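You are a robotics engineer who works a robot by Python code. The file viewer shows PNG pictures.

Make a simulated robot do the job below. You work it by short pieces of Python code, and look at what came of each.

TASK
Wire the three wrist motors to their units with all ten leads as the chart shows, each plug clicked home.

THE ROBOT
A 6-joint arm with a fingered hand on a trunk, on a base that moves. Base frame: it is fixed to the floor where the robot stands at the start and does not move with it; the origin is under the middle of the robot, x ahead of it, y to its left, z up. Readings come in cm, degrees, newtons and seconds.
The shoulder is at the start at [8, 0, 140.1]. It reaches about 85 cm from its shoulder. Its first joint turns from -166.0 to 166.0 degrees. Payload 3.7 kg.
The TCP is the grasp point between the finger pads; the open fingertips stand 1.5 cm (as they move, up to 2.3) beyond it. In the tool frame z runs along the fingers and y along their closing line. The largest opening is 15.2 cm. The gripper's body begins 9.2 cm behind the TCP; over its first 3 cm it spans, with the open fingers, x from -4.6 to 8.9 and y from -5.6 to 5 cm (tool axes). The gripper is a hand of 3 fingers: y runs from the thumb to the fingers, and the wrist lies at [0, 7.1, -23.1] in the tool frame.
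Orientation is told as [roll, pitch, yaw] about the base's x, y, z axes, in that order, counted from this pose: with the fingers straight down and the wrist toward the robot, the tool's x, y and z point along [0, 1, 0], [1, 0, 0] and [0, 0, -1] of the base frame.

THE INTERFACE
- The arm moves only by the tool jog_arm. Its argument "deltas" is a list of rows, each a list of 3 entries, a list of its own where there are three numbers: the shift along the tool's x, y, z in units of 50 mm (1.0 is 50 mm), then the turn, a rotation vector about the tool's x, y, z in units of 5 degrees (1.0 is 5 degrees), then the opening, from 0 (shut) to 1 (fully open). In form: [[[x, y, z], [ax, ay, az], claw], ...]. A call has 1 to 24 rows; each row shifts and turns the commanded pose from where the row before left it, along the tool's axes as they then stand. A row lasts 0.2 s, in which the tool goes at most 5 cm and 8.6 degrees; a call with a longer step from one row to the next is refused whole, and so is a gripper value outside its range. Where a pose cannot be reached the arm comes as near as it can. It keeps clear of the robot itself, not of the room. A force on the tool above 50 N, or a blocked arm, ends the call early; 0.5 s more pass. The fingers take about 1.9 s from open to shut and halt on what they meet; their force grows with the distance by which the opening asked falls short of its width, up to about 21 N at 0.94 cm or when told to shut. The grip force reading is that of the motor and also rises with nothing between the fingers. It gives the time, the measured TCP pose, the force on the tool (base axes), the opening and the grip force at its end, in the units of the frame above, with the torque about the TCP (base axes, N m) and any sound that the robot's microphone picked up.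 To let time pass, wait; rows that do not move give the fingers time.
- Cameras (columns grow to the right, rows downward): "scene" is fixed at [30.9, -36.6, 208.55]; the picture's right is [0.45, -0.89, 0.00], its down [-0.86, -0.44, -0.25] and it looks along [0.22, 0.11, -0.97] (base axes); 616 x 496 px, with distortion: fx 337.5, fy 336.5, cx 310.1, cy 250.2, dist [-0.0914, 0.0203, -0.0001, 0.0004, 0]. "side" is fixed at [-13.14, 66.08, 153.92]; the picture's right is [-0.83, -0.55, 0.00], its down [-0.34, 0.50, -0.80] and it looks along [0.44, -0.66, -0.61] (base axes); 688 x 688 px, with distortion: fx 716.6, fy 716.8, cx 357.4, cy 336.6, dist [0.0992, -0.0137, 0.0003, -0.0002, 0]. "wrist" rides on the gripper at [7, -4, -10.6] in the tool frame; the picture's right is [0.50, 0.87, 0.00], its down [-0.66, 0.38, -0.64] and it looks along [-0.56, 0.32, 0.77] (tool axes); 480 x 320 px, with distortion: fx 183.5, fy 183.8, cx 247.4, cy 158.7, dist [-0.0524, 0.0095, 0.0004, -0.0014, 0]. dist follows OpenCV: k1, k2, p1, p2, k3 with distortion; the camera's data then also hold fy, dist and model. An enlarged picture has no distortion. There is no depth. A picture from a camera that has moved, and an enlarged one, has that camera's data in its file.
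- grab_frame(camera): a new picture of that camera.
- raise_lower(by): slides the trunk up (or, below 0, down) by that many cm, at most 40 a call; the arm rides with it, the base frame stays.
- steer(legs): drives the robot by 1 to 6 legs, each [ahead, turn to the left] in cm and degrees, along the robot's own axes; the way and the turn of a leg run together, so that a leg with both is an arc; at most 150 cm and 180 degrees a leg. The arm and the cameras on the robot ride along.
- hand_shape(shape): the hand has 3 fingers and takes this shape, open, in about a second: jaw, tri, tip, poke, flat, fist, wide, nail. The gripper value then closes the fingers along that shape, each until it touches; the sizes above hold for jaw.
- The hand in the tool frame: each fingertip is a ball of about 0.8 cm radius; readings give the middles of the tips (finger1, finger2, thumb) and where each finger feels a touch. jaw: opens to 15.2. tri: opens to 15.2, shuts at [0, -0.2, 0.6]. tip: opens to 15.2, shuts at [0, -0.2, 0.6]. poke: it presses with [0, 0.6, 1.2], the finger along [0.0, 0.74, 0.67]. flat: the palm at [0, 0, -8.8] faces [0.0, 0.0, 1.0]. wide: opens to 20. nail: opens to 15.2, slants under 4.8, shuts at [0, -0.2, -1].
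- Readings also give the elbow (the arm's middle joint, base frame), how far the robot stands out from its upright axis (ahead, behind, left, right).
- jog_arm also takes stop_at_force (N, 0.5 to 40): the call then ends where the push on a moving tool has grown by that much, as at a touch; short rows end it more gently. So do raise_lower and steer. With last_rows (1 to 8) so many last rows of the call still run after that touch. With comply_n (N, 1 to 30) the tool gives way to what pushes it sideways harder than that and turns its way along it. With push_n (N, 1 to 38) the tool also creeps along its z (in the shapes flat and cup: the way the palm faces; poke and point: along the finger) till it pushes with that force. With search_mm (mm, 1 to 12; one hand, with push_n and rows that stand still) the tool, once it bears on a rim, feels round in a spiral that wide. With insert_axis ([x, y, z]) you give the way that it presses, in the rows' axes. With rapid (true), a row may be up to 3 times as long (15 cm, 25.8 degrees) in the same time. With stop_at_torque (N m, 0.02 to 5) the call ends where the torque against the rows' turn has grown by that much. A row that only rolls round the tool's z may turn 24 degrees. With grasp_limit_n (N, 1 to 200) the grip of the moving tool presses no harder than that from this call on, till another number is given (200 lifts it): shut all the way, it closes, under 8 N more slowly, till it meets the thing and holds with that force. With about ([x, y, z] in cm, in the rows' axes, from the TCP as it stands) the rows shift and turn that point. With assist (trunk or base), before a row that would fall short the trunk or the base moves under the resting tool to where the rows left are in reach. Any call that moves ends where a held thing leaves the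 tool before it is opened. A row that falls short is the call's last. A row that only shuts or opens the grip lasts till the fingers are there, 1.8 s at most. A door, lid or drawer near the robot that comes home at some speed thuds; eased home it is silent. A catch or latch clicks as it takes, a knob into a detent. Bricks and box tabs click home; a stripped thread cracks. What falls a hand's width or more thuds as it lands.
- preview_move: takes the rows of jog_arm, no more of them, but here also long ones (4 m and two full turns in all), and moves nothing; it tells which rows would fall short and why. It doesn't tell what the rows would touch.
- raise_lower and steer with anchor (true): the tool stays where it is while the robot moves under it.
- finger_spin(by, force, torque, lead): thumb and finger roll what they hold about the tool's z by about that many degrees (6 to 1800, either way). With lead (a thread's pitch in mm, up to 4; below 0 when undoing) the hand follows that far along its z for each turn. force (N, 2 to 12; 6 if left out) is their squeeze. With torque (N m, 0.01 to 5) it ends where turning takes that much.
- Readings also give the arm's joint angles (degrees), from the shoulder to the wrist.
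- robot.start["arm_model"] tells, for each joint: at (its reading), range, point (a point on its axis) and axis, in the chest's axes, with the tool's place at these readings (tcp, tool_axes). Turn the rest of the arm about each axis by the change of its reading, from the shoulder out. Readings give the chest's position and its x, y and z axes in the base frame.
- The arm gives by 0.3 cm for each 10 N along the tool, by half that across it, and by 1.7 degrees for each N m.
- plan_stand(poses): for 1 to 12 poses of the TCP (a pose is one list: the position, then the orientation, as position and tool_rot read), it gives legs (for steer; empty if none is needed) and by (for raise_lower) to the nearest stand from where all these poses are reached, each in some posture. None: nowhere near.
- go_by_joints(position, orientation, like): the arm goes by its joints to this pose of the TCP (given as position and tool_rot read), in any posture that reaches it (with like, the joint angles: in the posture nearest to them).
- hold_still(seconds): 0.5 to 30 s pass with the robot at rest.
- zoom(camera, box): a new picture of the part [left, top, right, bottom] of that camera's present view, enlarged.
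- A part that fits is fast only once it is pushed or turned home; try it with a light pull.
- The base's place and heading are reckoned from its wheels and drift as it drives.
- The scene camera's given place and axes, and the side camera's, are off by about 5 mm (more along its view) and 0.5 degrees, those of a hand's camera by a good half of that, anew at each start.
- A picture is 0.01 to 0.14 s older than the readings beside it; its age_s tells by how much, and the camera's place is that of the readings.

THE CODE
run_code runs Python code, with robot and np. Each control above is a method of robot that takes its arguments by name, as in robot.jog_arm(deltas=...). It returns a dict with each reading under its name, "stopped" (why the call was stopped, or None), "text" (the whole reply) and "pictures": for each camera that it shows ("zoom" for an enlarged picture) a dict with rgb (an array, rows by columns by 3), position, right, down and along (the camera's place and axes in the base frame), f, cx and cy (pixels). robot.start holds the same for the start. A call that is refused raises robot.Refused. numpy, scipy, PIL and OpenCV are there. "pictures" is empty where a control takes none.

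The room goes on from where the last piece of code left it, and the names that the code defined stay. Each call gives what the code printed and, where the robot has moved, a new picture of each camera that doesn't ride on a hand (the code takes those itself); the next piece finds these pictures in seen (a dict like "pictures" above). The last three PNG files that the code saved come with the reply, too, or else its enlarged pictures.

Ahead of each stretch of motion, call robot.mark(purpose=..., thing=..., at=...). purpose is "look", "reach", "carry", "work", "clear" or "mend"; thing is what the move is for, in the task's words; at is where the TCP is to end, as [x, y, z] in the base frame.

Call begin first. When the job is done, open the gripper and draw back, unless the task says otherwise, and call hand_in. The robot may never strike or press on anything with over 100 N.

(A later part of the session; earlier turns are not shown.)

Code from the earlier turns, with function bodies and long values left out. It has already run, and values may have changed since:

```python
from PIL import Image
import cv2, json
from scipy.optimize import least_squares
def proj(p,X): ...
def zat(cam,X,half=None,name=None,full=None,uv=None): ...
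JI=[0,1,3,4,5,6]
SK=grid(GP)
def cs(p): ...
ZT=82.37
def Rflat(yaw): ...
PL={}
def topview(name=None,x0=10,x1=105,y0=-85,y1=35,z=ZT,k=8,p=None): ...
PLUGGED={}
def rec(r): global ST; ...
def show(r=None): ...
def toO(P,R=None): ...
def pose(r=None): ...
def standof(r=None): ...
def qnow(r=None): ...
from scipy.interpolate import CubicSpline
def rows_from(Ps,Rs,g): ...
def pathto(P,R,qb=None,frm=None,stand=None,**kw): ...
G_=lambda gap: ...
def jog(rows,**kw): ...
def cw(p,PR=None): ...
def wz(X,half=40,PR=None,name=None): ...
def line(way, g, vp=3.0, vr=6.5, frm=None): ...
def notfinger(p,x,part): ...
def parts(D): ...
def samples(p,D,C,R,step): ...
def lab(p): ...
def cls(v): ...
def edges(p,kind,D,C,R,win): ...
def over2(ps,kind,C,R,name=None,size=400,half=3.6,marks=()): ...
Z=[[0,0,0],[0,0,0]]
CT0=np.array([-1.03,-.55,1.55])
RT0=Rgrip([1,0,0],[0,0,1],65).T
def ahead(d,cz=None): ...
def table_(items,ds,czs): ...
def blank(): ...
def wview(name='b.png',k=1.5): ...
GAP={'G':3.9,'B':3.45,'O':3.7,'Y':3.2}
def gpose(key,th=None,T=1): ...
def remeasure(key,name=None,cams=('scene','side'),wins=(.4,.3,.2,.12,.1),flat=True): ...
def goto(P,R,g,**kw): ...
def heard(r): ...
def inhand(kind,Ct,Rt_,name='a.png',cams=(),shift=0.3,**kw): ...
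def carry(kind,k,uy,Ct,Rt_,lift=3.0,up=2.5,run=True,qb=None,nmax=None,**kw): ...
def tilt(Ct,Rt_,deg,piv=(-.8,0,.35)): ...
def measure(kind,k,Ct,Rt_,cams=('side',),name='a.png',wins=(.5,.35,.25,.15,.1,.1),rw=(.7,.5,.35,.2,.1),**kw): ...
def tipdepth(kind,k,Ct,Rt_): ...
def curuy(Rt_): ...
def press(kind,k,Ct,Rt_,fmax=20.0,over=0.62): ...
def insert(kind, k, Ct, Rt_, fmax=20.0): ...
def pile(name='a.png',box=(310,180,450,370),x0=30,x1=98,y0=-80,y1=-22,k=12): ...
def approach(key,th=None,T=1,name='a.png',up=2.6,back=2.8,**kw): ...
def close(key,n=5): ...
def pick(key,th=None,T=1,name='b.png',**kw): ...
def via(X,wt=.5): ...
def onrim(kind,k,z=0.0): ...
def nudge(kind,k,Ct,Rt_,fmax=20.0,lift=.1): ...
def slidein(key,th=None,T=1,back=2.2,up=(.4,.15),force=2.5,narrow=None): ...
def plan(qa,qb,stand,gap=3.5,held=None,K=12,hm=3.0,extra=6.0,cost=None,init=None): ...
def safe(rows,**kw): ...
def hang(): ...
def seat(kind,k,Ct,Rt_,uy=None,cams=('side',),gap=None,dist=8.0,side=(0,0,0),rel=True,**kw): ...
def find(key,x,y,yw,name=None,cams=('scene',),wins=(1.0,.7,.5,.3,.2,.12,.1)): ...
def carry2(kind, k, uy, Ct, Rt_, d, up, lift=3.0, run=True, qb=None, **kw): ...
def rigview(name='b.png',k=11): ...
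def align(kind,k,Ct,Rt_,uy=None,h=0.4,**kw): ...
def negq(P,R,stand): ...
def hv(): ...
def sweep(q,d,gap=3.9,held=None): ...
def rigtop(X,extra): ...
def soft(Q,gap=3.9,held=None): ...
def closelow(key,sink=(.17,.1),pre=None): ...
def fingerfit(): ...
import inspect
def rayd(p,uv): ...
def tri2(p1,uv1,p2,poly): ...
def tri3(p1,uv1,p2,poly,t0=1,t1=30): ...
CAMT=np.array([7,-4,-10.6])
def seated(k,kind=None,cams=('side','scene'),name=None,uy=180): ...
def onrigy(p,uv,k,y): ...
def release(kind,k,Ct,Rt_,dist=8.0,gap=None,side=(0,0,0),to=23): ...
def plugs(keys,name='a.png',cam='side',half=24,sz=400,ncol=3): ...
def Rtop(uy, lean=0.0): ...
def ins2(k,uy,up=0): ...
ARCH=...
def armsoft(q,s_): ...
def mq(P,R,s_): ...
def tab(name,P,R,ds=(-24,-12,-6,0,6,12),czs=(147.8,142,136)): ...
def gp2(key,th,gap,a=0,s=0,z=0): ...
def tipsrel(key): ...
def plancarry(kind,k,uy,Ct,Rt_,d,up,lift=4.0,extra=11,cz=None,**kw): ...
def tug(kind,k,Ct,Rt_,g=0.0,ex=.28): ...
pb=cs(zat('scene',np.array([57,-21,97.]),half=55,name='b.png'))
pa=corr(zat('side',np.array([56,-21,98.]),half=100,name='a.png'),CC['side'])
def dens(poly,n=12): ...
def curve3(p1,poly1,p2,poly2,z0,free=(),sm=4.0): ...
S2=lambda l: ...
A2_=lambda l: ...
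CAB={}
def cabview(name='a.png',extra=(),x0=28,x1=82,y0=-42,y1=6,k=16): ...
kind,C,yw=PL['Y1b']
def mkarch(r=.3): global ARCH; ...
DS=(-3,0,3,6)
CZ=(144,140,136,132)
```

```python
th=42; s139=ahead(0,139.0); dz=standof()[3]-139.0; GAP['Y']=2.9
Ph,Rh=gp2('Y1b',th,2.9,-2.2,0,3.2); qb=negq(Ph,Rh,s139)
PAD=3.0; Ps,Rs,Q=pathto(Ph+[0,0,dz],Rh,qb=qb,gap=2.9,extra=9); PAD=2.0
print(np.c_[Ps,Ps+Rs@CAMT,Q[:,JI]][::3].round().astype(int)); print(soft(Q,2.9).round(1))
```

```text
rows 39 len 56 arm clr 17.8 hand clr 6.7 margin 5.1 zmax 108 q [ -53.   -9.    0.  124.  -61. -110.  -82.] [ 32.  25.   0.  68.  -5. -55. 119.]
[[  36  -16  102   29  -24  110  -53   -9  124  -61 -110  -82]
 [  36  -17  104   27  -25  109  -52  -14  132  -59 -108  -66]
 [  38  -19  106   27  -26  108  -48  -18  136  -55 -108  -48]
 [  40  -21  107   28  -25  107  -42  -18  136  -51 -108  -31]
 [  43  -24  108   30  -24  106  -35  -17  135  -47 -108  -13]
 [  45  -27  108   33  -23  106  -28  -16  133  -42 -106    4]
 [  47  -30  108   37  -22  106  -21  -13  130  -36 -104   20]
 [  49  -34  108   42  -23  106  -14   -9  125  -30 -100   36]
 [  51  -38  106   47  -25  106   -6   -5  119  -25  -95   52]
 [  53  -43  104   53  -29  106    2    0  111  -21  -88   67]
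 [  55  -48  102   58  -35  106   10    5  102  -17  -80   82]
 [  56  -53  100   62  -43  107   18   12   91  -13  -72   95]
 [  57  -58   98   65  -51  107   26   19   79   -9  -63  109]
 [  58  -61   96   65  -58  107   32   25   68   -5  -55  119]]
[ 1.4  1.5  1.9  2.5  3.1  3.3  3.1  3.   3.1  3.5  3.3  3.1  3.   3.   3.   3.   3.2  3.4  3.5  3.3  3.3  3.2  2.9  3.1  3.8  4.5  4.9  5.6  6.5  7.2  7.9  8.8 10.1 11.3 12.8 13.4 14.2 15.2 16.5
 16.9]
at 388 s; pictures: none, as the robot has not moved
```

```python
robot.mark(purpose='reach',thing='grey lead',at=toO(gpose('Y1b',th)[0]).tolist())
r=safe(rows_from(Ps,Rs,G_(2.9))); print(heard(r),qnow().round())
r=rec(robot.raise_lower(by=float(-(pose()[0][2]-Ph[2])))); show(); print(standof(),pose()[0]-Ph)
old={k:PL[k][1].copy() for k in PL}
remeasure('Y1b','a.png',cams=('wrist',),wins=(.5,.35,.25,.15,.1)); remeasure('Y2b','b.png',cams=('wrist',),wins=(.5,.35,.25,.15,.1)); wview('c.png',2)
```

```text
[] [ 32.  25.   0.  68.  -5. -55. 119.]
t 398.5 P [57.52, -61.76, 87.55] rot [38.0, -19.7, -158.5] F [0.5, -0.8, 0.7] M [0.04, -0.01, 0.04] gap 2.98 0.0 stop None
(np.float64(3.8399841576973106), np.float64(-34.06914766552602), 10.620007230965921, np.float64(138.89512869790943)) [ 0.1  -0.05 -0.08]
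Y1b moved [ 0.09 -0.02  0.  ] yaw -91.7 -> -85.9 (0.029, 25, 36, [36], [])
Y2b moved [ 0.03 -0.    0.  ] yaw -82.6 -> -85.1 (0.025, 20, 29, [29], [])
at 398 s; pictures: scene, side, a.png, b.png, c.png
```

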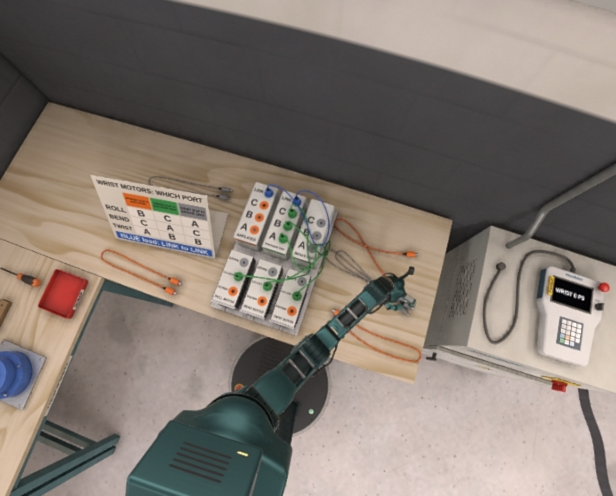

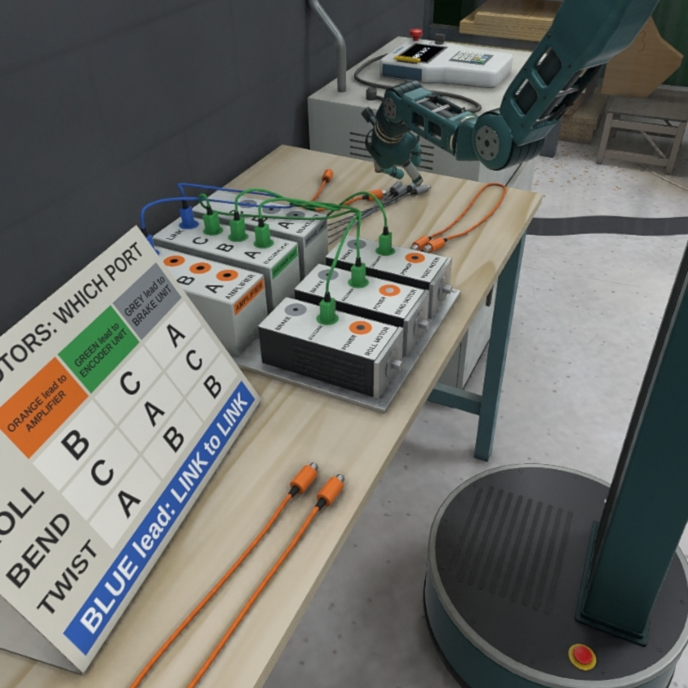

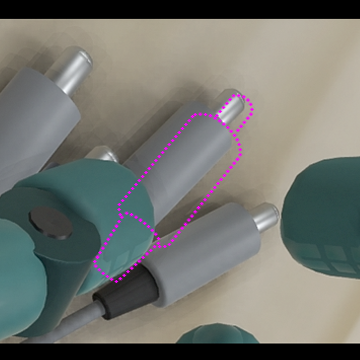

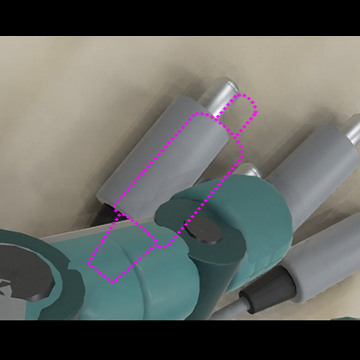

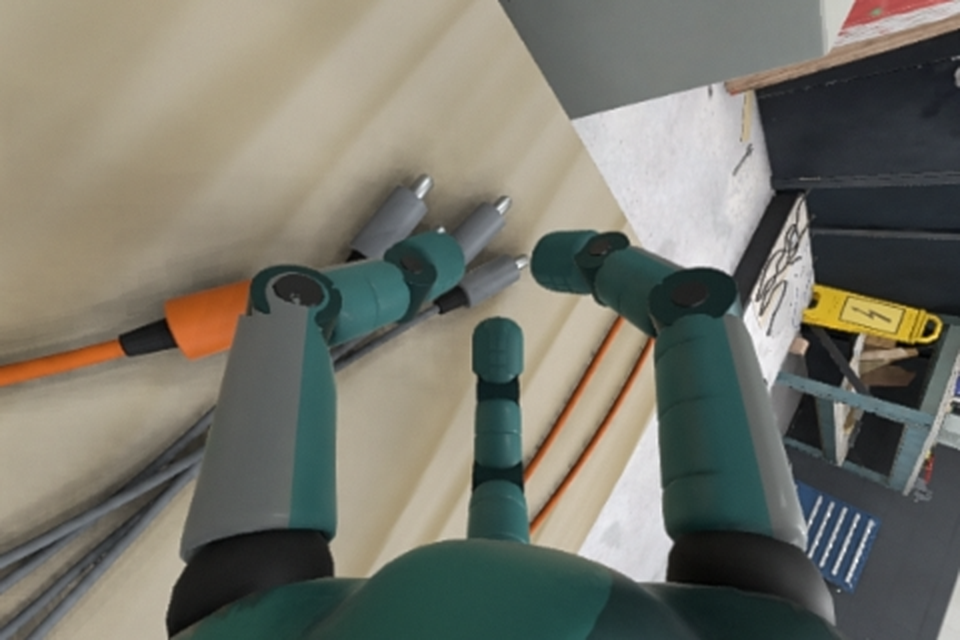

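```python
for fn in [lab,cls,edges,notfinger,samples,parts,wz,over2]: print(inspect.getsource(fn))
p=cw(wz(PL['Y1b'][1],half=62)); L=lab(p); L=p.get('lab',L); print(type(L))
Image.fromarray(p['rgb']).resize((960,640)).save('a.png')
```

```text
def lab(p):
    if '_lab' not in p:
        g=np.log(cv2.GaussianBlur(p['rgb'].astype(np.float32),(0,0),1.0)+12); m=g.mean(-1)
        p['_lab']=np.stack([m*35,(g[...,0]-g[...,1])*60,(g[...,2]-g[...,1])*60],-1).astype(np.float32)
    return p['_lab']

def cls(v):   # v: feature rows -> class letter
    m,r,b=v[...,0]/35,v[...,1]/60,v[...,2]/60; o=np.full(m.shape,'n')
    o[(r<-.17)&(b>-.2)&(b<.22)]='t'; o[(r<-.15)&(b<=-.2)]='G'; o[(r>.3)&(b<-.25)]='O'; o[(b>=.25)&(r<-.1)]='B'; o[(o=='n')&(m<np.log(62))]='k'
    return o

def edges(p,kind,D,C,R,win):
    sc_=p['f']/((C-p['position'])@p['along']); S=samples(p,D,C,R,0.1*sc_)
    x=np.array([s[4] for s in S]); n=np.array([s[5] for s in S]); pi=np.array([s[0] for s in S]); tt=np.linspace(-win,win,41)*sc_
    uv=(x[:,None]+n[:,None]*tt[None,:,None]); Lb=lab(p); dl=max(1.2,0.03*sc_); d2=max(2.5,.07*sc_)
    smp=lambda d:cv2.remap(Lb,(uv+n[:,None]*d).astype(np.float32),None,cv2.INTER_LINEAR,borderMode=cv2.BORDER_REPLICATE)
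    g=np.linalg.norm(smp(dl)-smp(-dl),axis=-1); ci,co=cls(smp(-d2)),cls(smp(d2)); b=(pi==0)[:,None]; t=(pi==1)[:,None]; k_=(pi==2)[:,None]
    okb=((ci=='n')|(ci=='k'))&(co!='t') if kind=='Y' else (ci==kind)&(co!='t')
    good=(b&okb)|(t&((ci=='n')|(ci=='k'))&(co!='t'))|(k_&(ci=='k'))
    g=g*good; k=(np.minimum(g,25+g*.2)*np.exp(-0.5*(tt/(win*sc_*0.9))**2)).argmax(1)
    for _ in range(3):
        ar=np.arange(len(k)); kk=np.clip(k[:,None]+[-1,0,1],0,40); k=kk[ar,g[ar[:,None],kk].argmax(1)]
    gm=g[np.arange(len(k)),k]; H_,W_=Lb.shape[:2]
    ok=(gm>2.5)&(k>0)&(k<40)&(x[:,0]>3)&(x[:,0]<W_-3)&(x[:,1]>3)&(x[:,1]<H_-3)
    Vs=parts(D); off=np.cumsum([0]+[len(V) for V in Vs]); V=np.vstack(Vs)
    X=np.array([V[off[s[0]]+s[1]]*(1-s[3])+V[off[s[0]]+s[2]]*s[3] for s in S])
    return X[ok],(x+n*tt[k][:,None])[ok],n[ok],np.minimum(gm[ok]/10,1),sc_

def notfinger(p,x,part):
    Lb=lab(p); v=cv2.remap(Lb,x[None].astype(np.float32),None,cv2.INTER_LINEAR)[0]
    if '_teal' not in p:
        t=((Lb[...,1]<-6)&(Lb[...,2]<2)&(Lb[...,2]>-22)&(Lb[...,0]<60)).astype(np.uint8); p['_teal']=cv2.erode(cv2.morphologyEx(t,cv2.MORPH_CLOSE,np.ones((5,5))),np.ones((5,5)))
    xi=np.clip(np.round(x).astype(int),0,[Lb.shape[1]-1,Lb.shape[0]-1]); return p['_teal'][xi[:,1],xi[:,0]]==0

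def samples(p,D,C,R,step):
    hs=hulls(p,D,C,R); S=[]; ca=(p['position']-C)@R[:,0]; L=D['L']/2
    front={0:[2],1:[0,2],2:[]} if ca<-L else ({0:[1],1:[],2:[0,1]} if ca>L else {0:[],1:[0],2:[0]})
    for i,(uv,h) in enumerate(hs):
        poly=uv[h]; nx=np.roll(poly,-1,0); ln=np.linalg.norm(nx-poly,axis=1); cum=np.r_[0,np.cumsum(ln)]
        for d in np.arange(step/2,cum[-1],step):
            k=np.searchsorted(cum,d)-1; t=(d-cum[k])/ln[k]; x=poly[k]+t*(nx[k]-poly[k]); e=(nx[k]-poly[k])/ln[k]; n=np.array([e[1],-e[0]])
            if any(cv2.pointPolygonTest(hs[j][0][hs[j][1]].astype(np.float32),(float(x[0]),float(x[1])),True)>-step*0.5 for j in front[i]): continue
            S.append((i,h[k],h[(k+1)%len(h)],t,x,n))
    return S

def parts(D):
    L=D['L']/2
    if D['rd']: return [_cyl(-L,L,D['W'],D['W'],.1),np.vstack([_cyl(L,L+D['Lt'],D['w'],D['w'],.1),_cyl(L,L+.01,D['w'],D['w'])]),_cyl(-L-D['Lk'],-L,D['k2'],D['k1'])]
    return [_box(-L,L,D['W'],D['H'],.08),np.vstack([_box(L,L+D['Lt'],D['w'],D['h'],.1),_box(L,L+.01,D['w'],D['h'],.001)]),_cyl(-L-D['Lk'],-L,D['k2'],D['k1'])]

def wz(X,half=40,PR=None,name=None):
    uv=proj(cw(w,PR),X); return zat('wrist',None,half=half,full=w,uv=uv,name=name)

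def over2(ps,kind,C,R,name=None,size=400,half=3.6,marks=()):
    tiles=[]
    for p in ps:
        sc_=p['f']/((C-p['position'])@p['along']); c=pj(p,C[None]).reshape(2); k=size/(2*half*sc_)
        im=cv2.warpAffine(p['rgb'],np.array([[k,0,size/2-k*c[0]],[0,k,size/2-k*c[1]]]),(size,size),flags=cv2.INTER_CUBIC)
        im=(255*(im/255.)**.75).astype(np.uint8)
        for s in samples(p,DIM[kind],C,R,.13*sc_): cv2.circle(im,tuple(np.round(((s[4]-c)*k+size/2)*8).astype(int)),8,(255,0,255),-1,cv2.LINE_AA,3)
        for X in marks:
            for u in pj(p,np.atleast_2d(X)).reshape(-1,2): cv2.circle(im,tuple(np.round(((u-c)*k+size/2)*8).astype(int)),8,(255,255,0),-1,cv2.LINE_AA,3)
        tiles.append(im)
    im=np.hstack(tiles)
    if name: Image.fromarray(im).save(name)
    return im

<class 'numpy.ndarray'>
at 398 s; pictures: a.png
```

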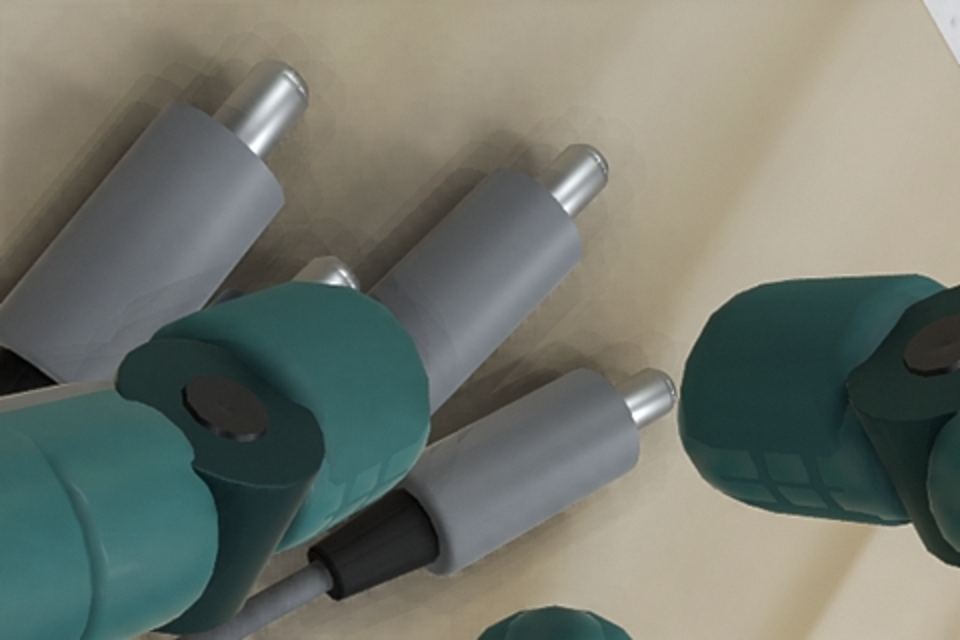

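```python
Lb=lab(p); print([ (Lb[int(y/2),int(x/2)]/[35,60,60]).round(2).tolist() for x,y in [(480,270),(450,230),(520,480),(640,260),(420,200),(450,430),(570,170),(590,190),(380,540),(360,380)]])
_cls0=cls
def cls(v):
    o=_cls0(v); r,b=v[...,1]/60,v[...,2]/60; o[((o=='n')|(o=='k'))&(b-r<-.13)&(v[...,0]/35>np.log(50))]='w'; return o
for k in ['Y1a','Y2b','Y1b']:
    PL[k]=('Y',old[k]+[.5,.2,0],{'Y1a':-110.2,'Y2b':-82.6,'Y1b':-91.7}[k]); remeasure(k,{'Y1a':'a.png','Y2b':'b.png','Y1b':'c.png'}[k],cams=('wrist',),wins=(.6,.45,.3,.2,.15,.1)); print(PL[k][1]-old[k])
```

```text
[[4.81, -0.04, 0.04], [4.52, -0.01, -0.0], [4.87, -0.03, 0.04], [5.07, 0.06, -0.16], [4.62, 0.06, -0.13], [4.27, 0.05, -0.12], [4.95, -0.01, -0.03], [5.08, -0.01, -0.01], [3.88, 0.0, 0.01], [4.52, -0.5, -0.0]]
Y1a moved [ 0.09 -0.15  0.  ] yaw -110.2 -> -109.6 (0.024, 126, 133, [133], [])
[0.59 0.05 0.  ]
Y2b moved [ 0.05 -0.12  0.  ] yaw -82.6 -> -82.5 (0.016, 89, 91, [91], [])
[0.55 0.08 0.  ]
Y1b moved [ 0.08 -0.14  0.  ] yaw -91.7 -> -90.4 (0.019, 78, 81, [81], [])
[0.58 0.06 0.  ]
at 398 s; pictures: a.png, b.png, c.png
```

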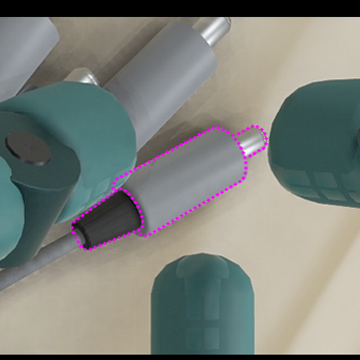

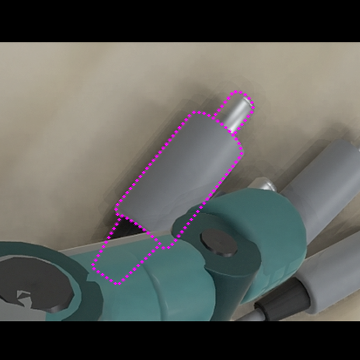

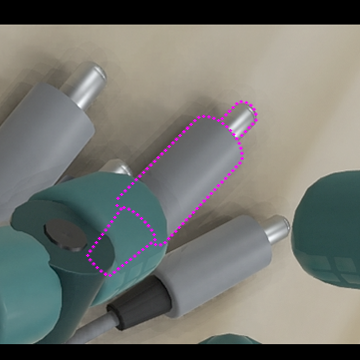

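```python
PL['Y2a']=('Y',old['Y2a']+[.57,.06,0],PL['Y2a'][2]); g=G_(1.3); kind,C,yw=PL['Y1b']; av=Rflat(yw)[:,0]
r=safe(line([gp2('Y1b',th,1.3,.6,0,2.1),gp2('Y1b',th,1.3,1.2,0,1.4)],g,vp=[1.0,.4]))
r=jog(line([gp2('Y1b',th,1.3,1.2,0,.3)],g,vp=.12),stop_at_force=2.5); print(tipsrel('Y1b'),r['force'],r.get('touch'))
P_,R_=pose()
r=jog(line([(P_+av*.3-[0,0,.06],R_),(P_+av*4.1-[0,0,.06],R_)],g,vp=[.3,.5]),stop_at_force=6); print(tipsrel('Y1b'),r['force'],r.get('touch'))
wview('c.png',2); zat('side',C+av*3,half=35,name='b.png');
```

```text
STOPPED: stopped in row 8: the force on the tool changed by as much as was asked; the commanded pose now lies on the row's line, as far along as the tool got
[[1.67, -0.07, 3.41], [0.11, -1.27, 1.97], [0.14, 1.27, 1.95]] [0.3, 0.0, 1.1] [None, [-2.53, 0.98, 0.46], None]
[[5.7, -0.18, 3.38], [4.12, -1.48, 1.83], [4.16, 1.16, 1.92]] [-0.3, -0.5, 0.0] None
at 405 s; pictures: scene, side, c.png, b.png
```

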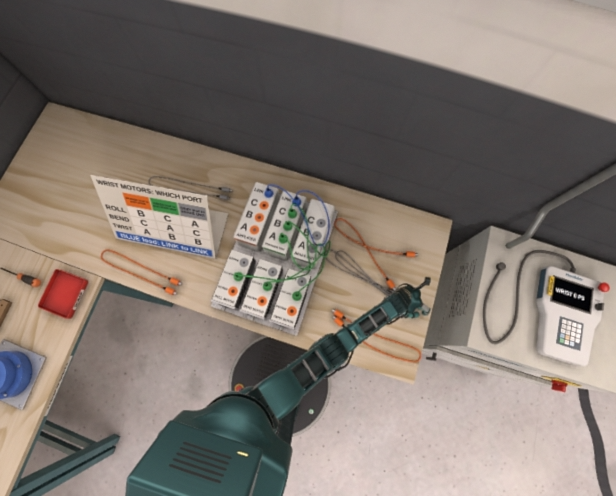

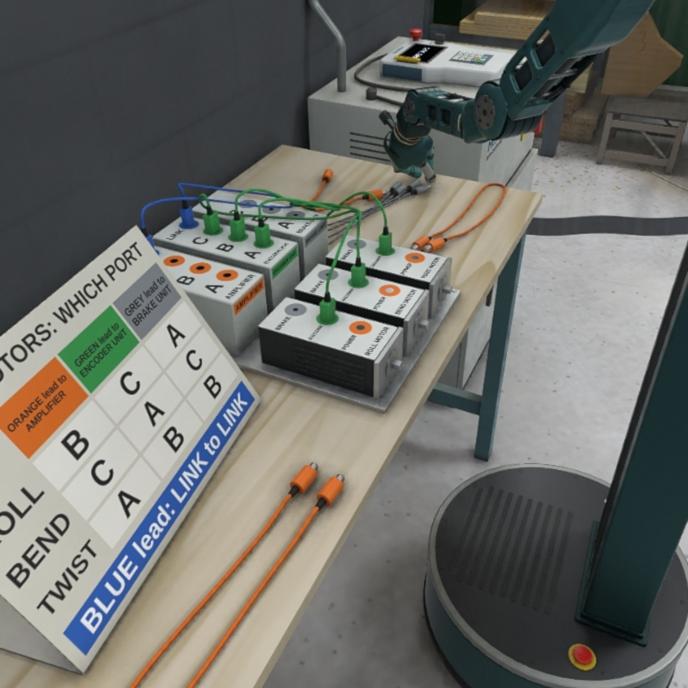

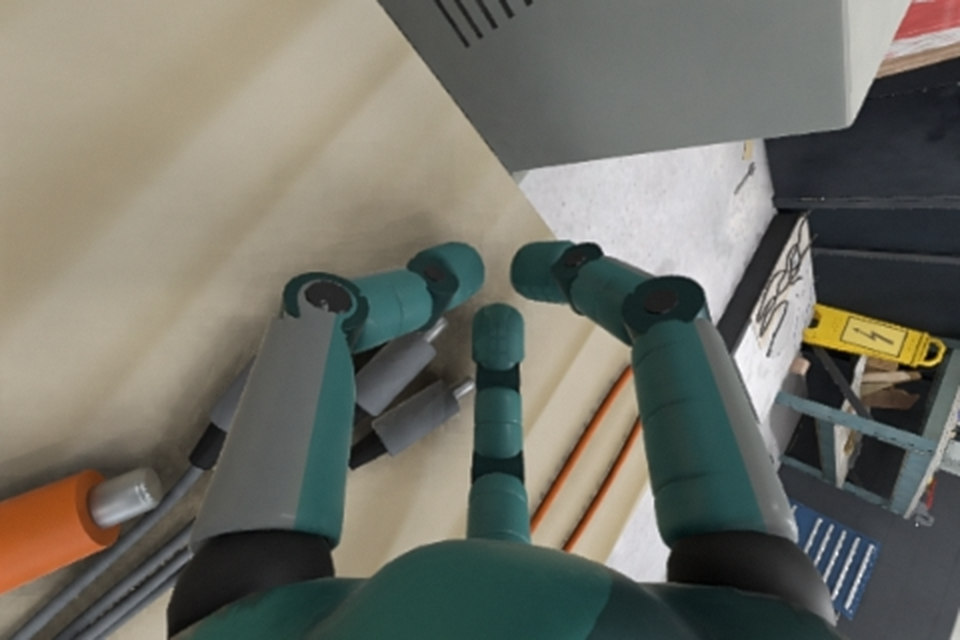

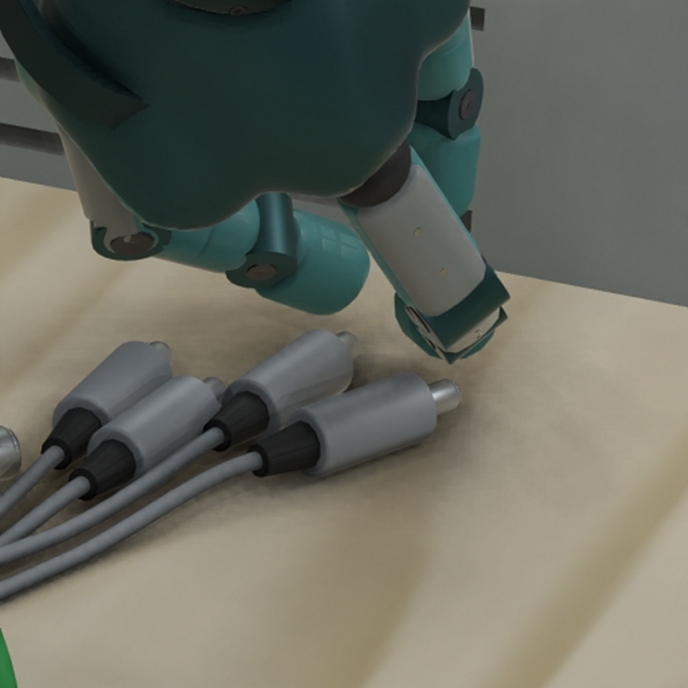

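```python
remeasure('Y1a','a.png',cams=('wrist',),wins=(.8,.6,.45,.3,.2,.15,.1)); remeasure('Y1b','b.png',cams=('wrist',),wins=(.8,.6,.45,.3,.2,.15,.1))
kind,C,yw=PL['Y1a']; print(PL['Y1a'])
for k in ['Y1b','Y2a','Y2b']: print(k,(Rflat(yw).T@(PL[k][1]-C)).round(2),round(PL[k][2]-yw))
print(tipsrel('Y1a'))
```

```text
Y1a moved [-0.21 -0.01  0.  ] yaw -109.6 -> -109.1 (0.023, 113, 142, [142], [])
Y1b moved [-0.17  0.03  0.  ] yaw -90.4 -> -91.6 (0.016, 73, 96, [96], [])
('Y', array([ 56.28, -63.45,  83.15]), -109.09810042378527)
Y1b [-0.06  2.4   0.  ] 17
Y2a [-3.98  2.51  0.  ] 23
Y2b [-3.7   4.45  0.  ] 27
[[5.37, 4.23, 3.38], [4.29, 2.5, 1.83], [3.48, 5.01, 1.92]]
at 405 s; pictures: a.png, b.png
```

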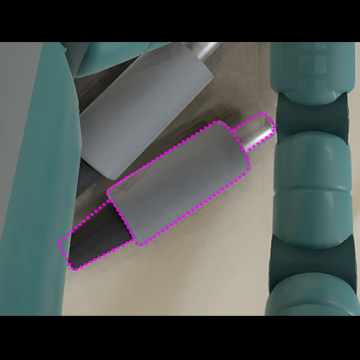

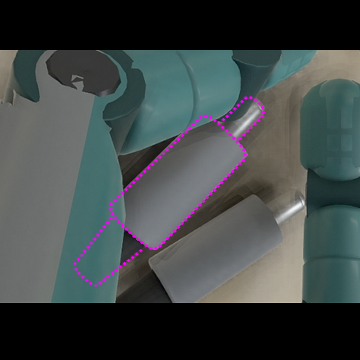

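```python
g=G_(2.9); sv=Rflat(yw)[:,1]; av=Rflat(yw)[:,0]; P_,R_=pose()
robot.mark(purpose='reach',thing='grey lead',at=toO(gp2('Y1a',th,2.9,0,-4,0)[0]).tolist())
r=safe(line([(P_+[0,0,1.0],R_),gp2('Y1a',th,2.9,1.2,-.5,2.1),gp2('Y1a',th,2.9,.45,-.8,1.5)],g,vp=[.6,1.3,.5],vr=5))
r=jog(line([gp2('Y1a',th,2.9,.45,-.8,.7)],g,vp=.13),stop_at_force=2.0); print(tipsrel('Y1a'),r['force'],r.get('touch'))
P_,R_=pose()
r=jog(line([(P_-sv*2.2+[0,0,.03],R_),(P_-sv*4.3-[0,0,.35],R_)],g,vp=.4),stop_at_force=3); print(tipsrel('Y1a'),r['force'],r.get('touch'))
wview('c.png',2); zat('side',C-sv*2,half=35,name='b.png');
```

```text
[[1.82, -0.77, 4.29], [-0.5, -2.61, 2.13], [-0.63, 1.3, 2.03]] [-0.9, 0.0, -0.9] None
STOPPED: stopped in row 12: the force on the tool changed by as much as was asked; the commanded pose now lies on the row's line, as far along as the tool got
[[1.73, -4.84, 3.92], [-0.59, -6.67, 1.76], [-0.73, -2.76, 1.66]] [0.7, 0.4, 0.9] [None, None, [-0.58, -2.05, 1.05]]
at 411 s; pictures: scene, side, c.png, b.png
```

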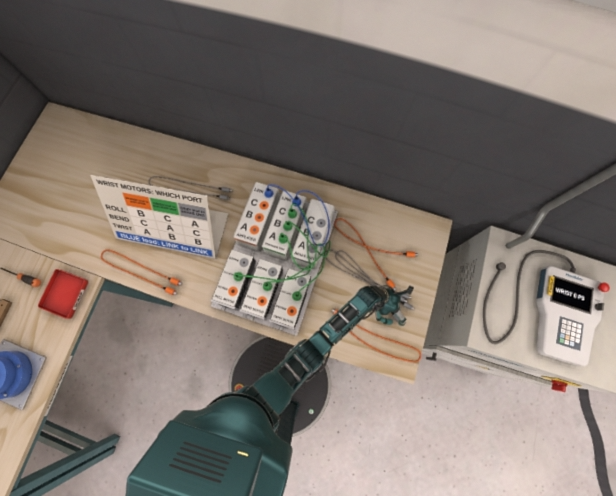

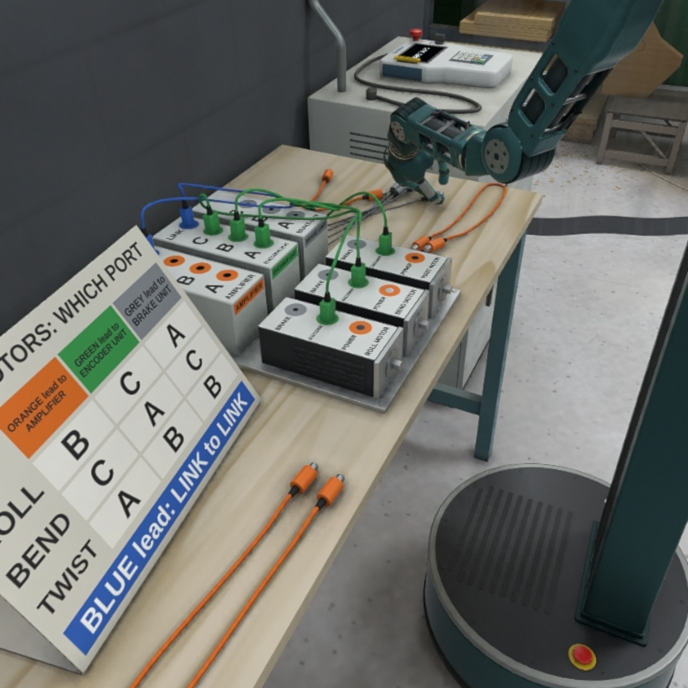

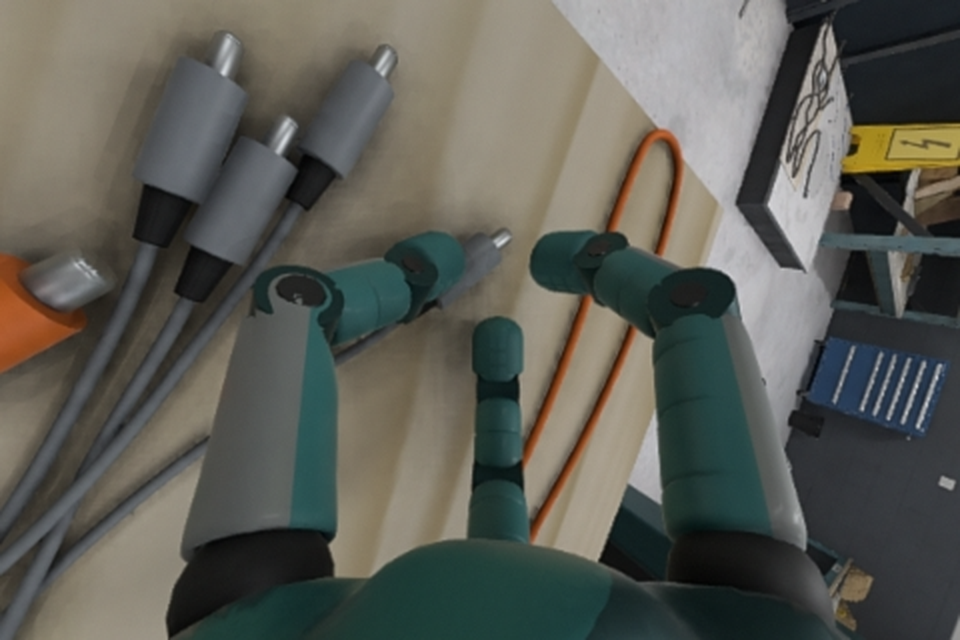

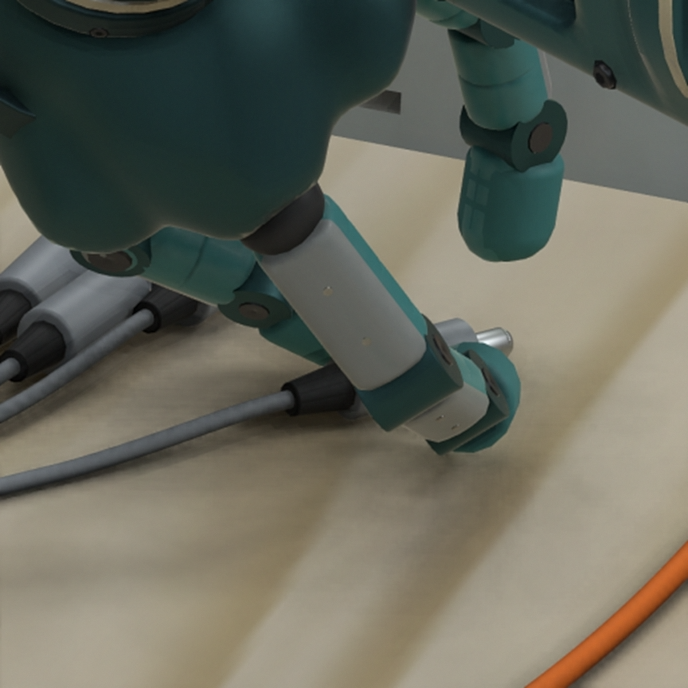

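```python
PL['Y1a']=('Y',C-sv*4.0,yw-5); remeasure('Y1a','a.png',cams=('wrist','side'),wins=(.6,.45,.3,.2,.15,.1)); print(tipsrel('Y1a'),PL['Y1a'])
for t_ in (44,48,52,55): print(t_,mq(*gp2('Y1a',t_,2.9),standof()),negq(*gp2('Y1a',t_,2.9),standof()))
```

```text
Y1a moved [ 0.   -0.01  0.  ] yaw -114.1 -> -111.0 (0.033, 81, 116, [56, 60], [[0.0, 0.0]])
[[1.74, -0.79, 3.92], [-0.52, -2.69, 1.76], [-0.78, 1.21, 1.66]] ('Y', array([ 52.51, -62.16,  83.15]), -110.97575569513356)
44  26/ 14/10 [ 30.1   23.2    0.    63.2  -23.15 -53.4  146.37]
48  22/ 13/ 9 [ 28.24  23.79   0.    60.08 -29.25 -52.26 150.14]
52  18/ 12/ 8 [ 26.48  24.67   0.    56.23 -35.62 -51.22 154.41]
55  14/ 12/ 8 [ 25.24  25.57   0.    52.77 -40.6  -50.52 158.  ]
at 411 s; pictures: a.png
```

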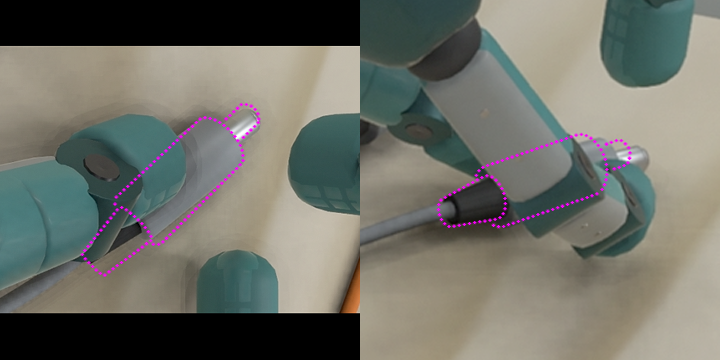

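```python
remeasure('Y1a',None,cams=('wrist',),wins=(.4,.3,.2,.15,.1)); th=52
r=jog(line([gp2('Y1a',th,2.9,-.1,0,.55),gp2('Y1a',th,2.9,-.1,0,.15),gp2('Y1a',th,2.9,-.1,0,-.45)],g,vp=[.4,.3,.13],vr=4),stop_at_force=2.5); print(tipsrel('Y1a'),r['force'],r.get('touch'))
remeasure('Y1a','a.png',cams=('wrist',),wins=(.5,.4,.3,.2,.15,.1)); print(tipsrel('Y1a')); wview('c.png',1.5)
```

```text
Y1a moved [ 0.13 -0.04  0.  ] yaw -111.0 -> -116.7 (0.021, 81, 88, [88], [])
STOPPED: stopped in row 11: the force on the tool changed by as much as was asked; the commanded pose now lies on the row's line, as far along as the tool got
[[0.9, 0.24, 3.36], [-1.03, -1.6, 0.85], [-1.04, 2.19, 0.8]] [-0.1, -0.2, 1.3] [None, None, [-0.51, -2.37, 1.49]]
Y1a moved [ 0.27 -0.06  0.  ] yaw -116.7 -> -117.1 (0.011, 127, 136, [136], [])
[[0.97, -0.02, 3.36], [-0.95, -1.87, 0.85], [-0.98, 1.92, 0.8]]
at 414 s; pictures: scene, side, a.png, c.png
```

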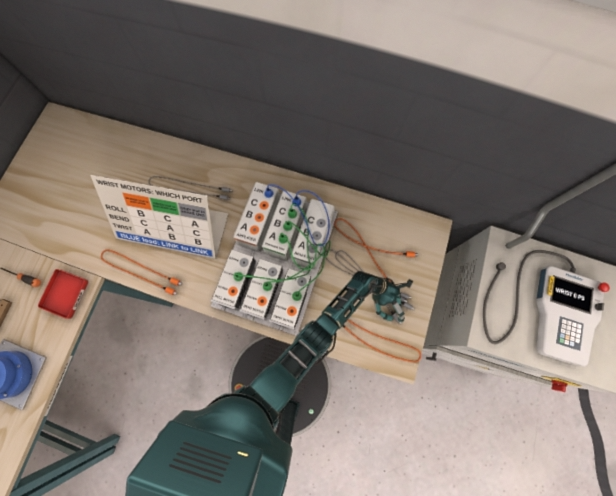

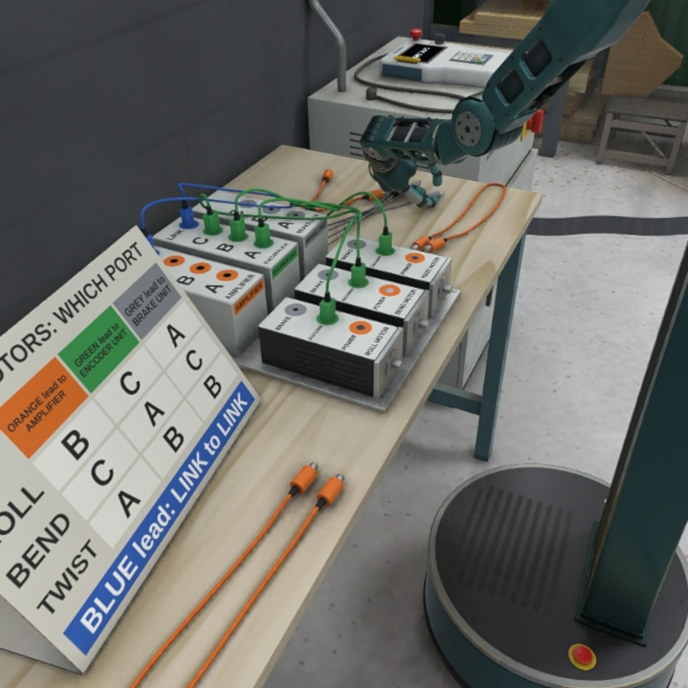

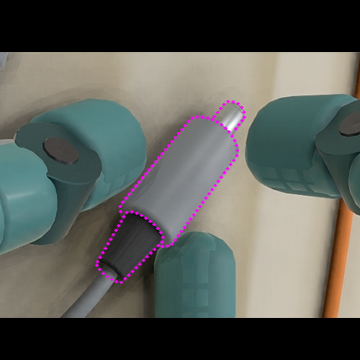

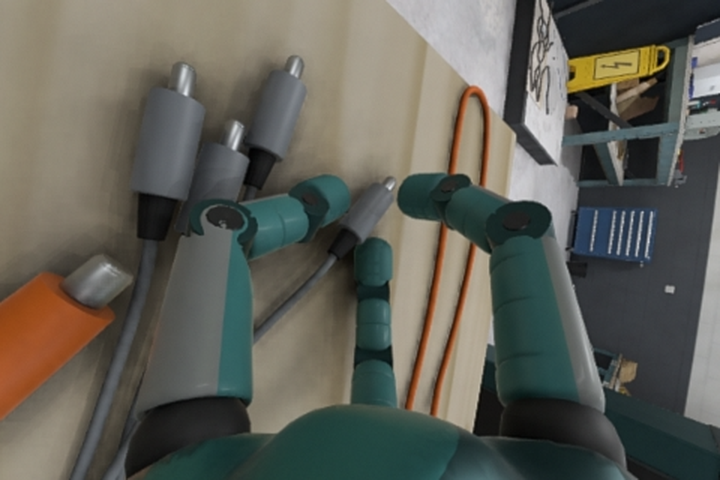

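```python
kind,C,yw=PL['Y1a']; av=Rflat(yw)[:,0]; P_,R_=pose(); P1=P_-av*.22-[0,0,.08]; P2=P1-[0,0,.06]
r=jog(line([(P1,R_)],G_(2.1),vp=.13)+line([(P2,R_)],0.0,vp=.04,frm=(P1,R_))+[Z+[0.0]]*5); print('gap',r['finger_gap'],r['finger_force'],'F',r.get('mean force'),r.get('touch'),r['fingertips'])
P_,R_=pose(); Ct,Rt_=R_.T@(C-P_),R_.T@Rflat(yw); Ct,Rt_=inhand('Y',Ct,Rt_,name='a.png',wins=(.4,.3,.2,.15,.1))
robot.mark(purpose='carry',thing='grey lead',at=toO(SK['twist_brake']+[0,0,3]).tolist())
r=jog(line([(P_+[0,0,1.6],R_)],0.0,vp=.8)); print('gap',r['finger_gap'],r['finger_force'],r.get('touch'),r['fingertips'],heard(r))
Ct,Rt_=inhand('Y',Ct,Rt_,name='b.png',wins=(.4,.3,.2,.15,.1))
```

```text
gap 2.14 21.0 F [-0.28, -0.12, 2.95] [[-0.24, -0.23, 0.56], [-1.11, 0.12, 0.8], [-0.44, -0.93, 0.44]] [[0.0, 0.11, -0.28], [-1.15, 0.76, 0.27], [0.01, -1.27, 0.24]]
in hand [-0.29 -0.26  1.78] (0.013, 69, 75, [75], []) theta 52.8 side -3.4 roll 0.7 tips(a,s,u) [[-1.38, -0.07, 1.59], [-1.42, -1.22, 0.74], [-1.31, 1.11, 0.72]]
gap 2.15 14.0 [[-0.32, 0.07, 0.42], [-0.91, 0.14, 0.86], [-0.39, -0.97, 0.51]] [[0.0, 0.11, -0.28], [-1.15, 0.76, 0.27], [-0.01, -1.41, 0.27]] []
in hand [-0.24 -0.31  1.59] (0.01, 78, 82, [82], []) theta 48.7 side -4.1 roll -1.5 tips(a,s,u) [[-1.15, -0.2, 1.55], [-1.26, -1.31, 0.65], [-1.15, 1.14, 0.64]]
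at 417 s; pictures: scene, side, a.png, b.png
```

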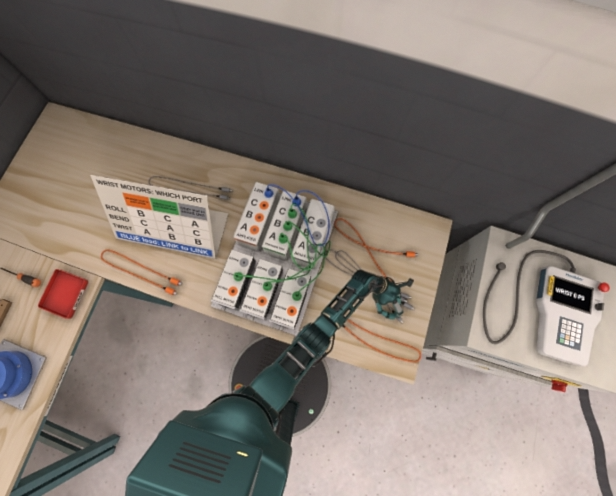

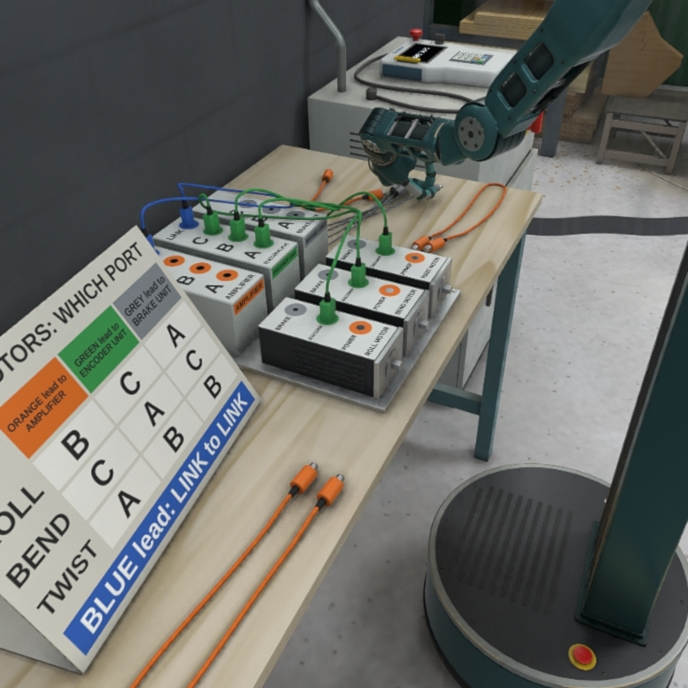

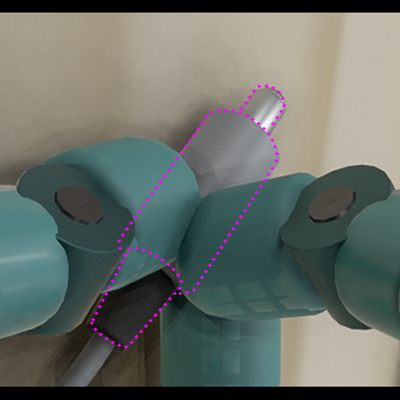

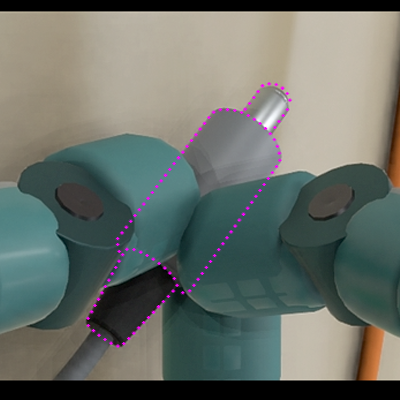

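```python
def contacts(Ct,Rt_):
    o=[]
    for t in (ST.get('touch') or []):
        if t is None: o.append(None); continue
        c=(np.array(t)-Ct)@Rt_; o.append((c.round(2).tolist(),round(np.degrees(np.arctan2(c[2],abs(c[1]))))))
    return o
print(contacts(Ct,Rt_))
P_,R_=pose(); C_=P_+R_@Ct; zat('side',C_,half=25,name='a.png'); zat('scene',C_,half=22,name='b.png');
C2,R2=inhand('Y',Ct,Rt_,name='c.png',cams=('side','scene'),shift=.5,wins=(.6,.4,.3,.2,.15,.1)); print(contacts(C2,R2))
```

```text
[([-0.83, -0.33, 0.86], 69), ([-0.84, -0.67, 0.2], 17), ([-1.08, 0.56, 0.39], 34)]
in hand [-0.18 -0.34  1.51] (0.018, 197, 234, [82, 39, 113], [[0.11, 0.5], [-0.11, 0.54]]) theta 50.6 side -3.0 roll 2.2 tips(a,s,u) [[-1.15, -0.19, 1.44], [-1.21, -1.36, 0.61], [-1.15, 1.09, 0.44]]
[([-0.81, -0.36, 0.77], 65), ([-0.79, -0.74, 0.14], 10), ([-1.06, 0.5, 0.23], 25)]
at 417 s; pictures: a.png, b.png, c.png
```

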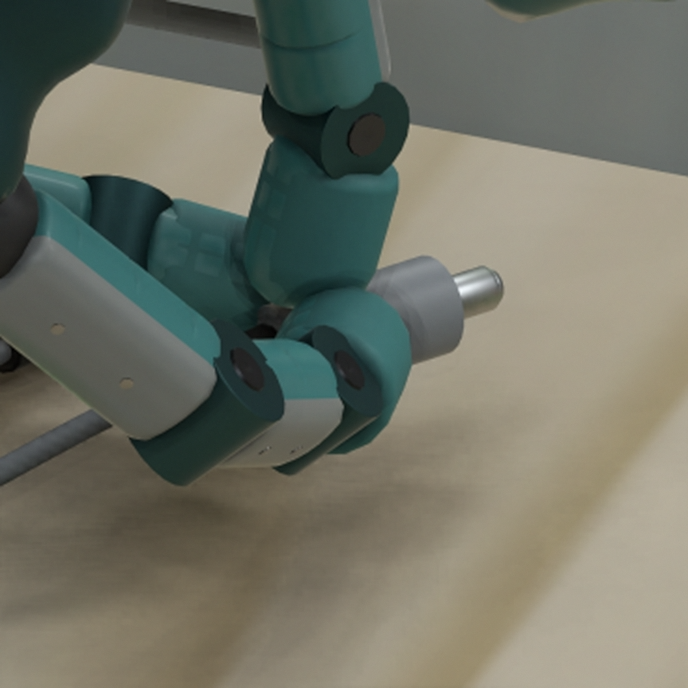

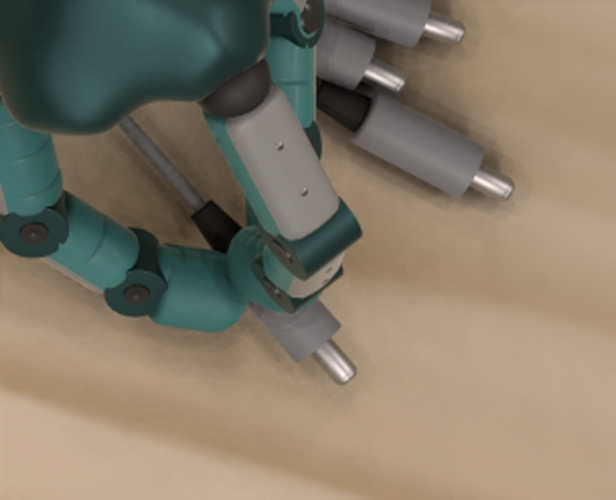

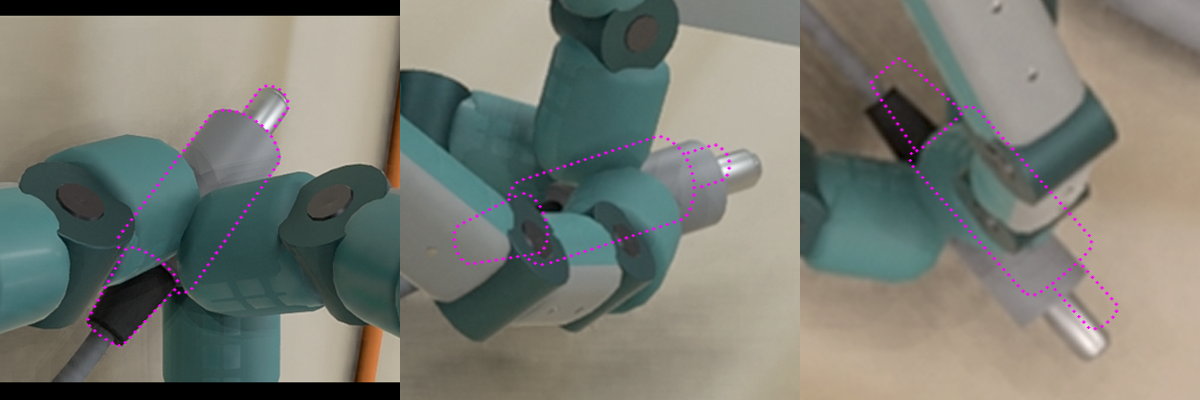

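```python
r=rec(robot.hold_still(seconds=3)); print(r['finger_gap'],r['finger_force'],r.get('touch'),r['fingertips'])
C2,R2=inhand('Y',Ct,Rt_,name='c.png',wins=(.4,.3,.2,.15,.1)); print(C2-Ct,contacts(C2,R2)); Ct,Rt_=C2,R2
```

```text
1.65 9.3 [None, [-1.08, 0.1, 0.89], [-0.42, -0.95, 0.6]] [[0.14, 0.14, -0.12], [-1.06, 0.67, 0.42], [0.01, -1.39, 0.49]]
in hand [-0.29 -0.28  1.79] (0.01, 79, 81, [81], []) theta 48.7 side -3.1 roll -1.9 tips(a,s,u) [[-1.05, -0.14, 1.69], [-1.22, -1.17, 0.72], [-1.11, 1.15, 0.67]]
[-0.05  0.03  0.19] [None, ([-1.04, -0.67, 0.2], 16), ([-1.16, 0.57, 0.46], 39)]
at 420 s; pictures: scene, side, c.png
```

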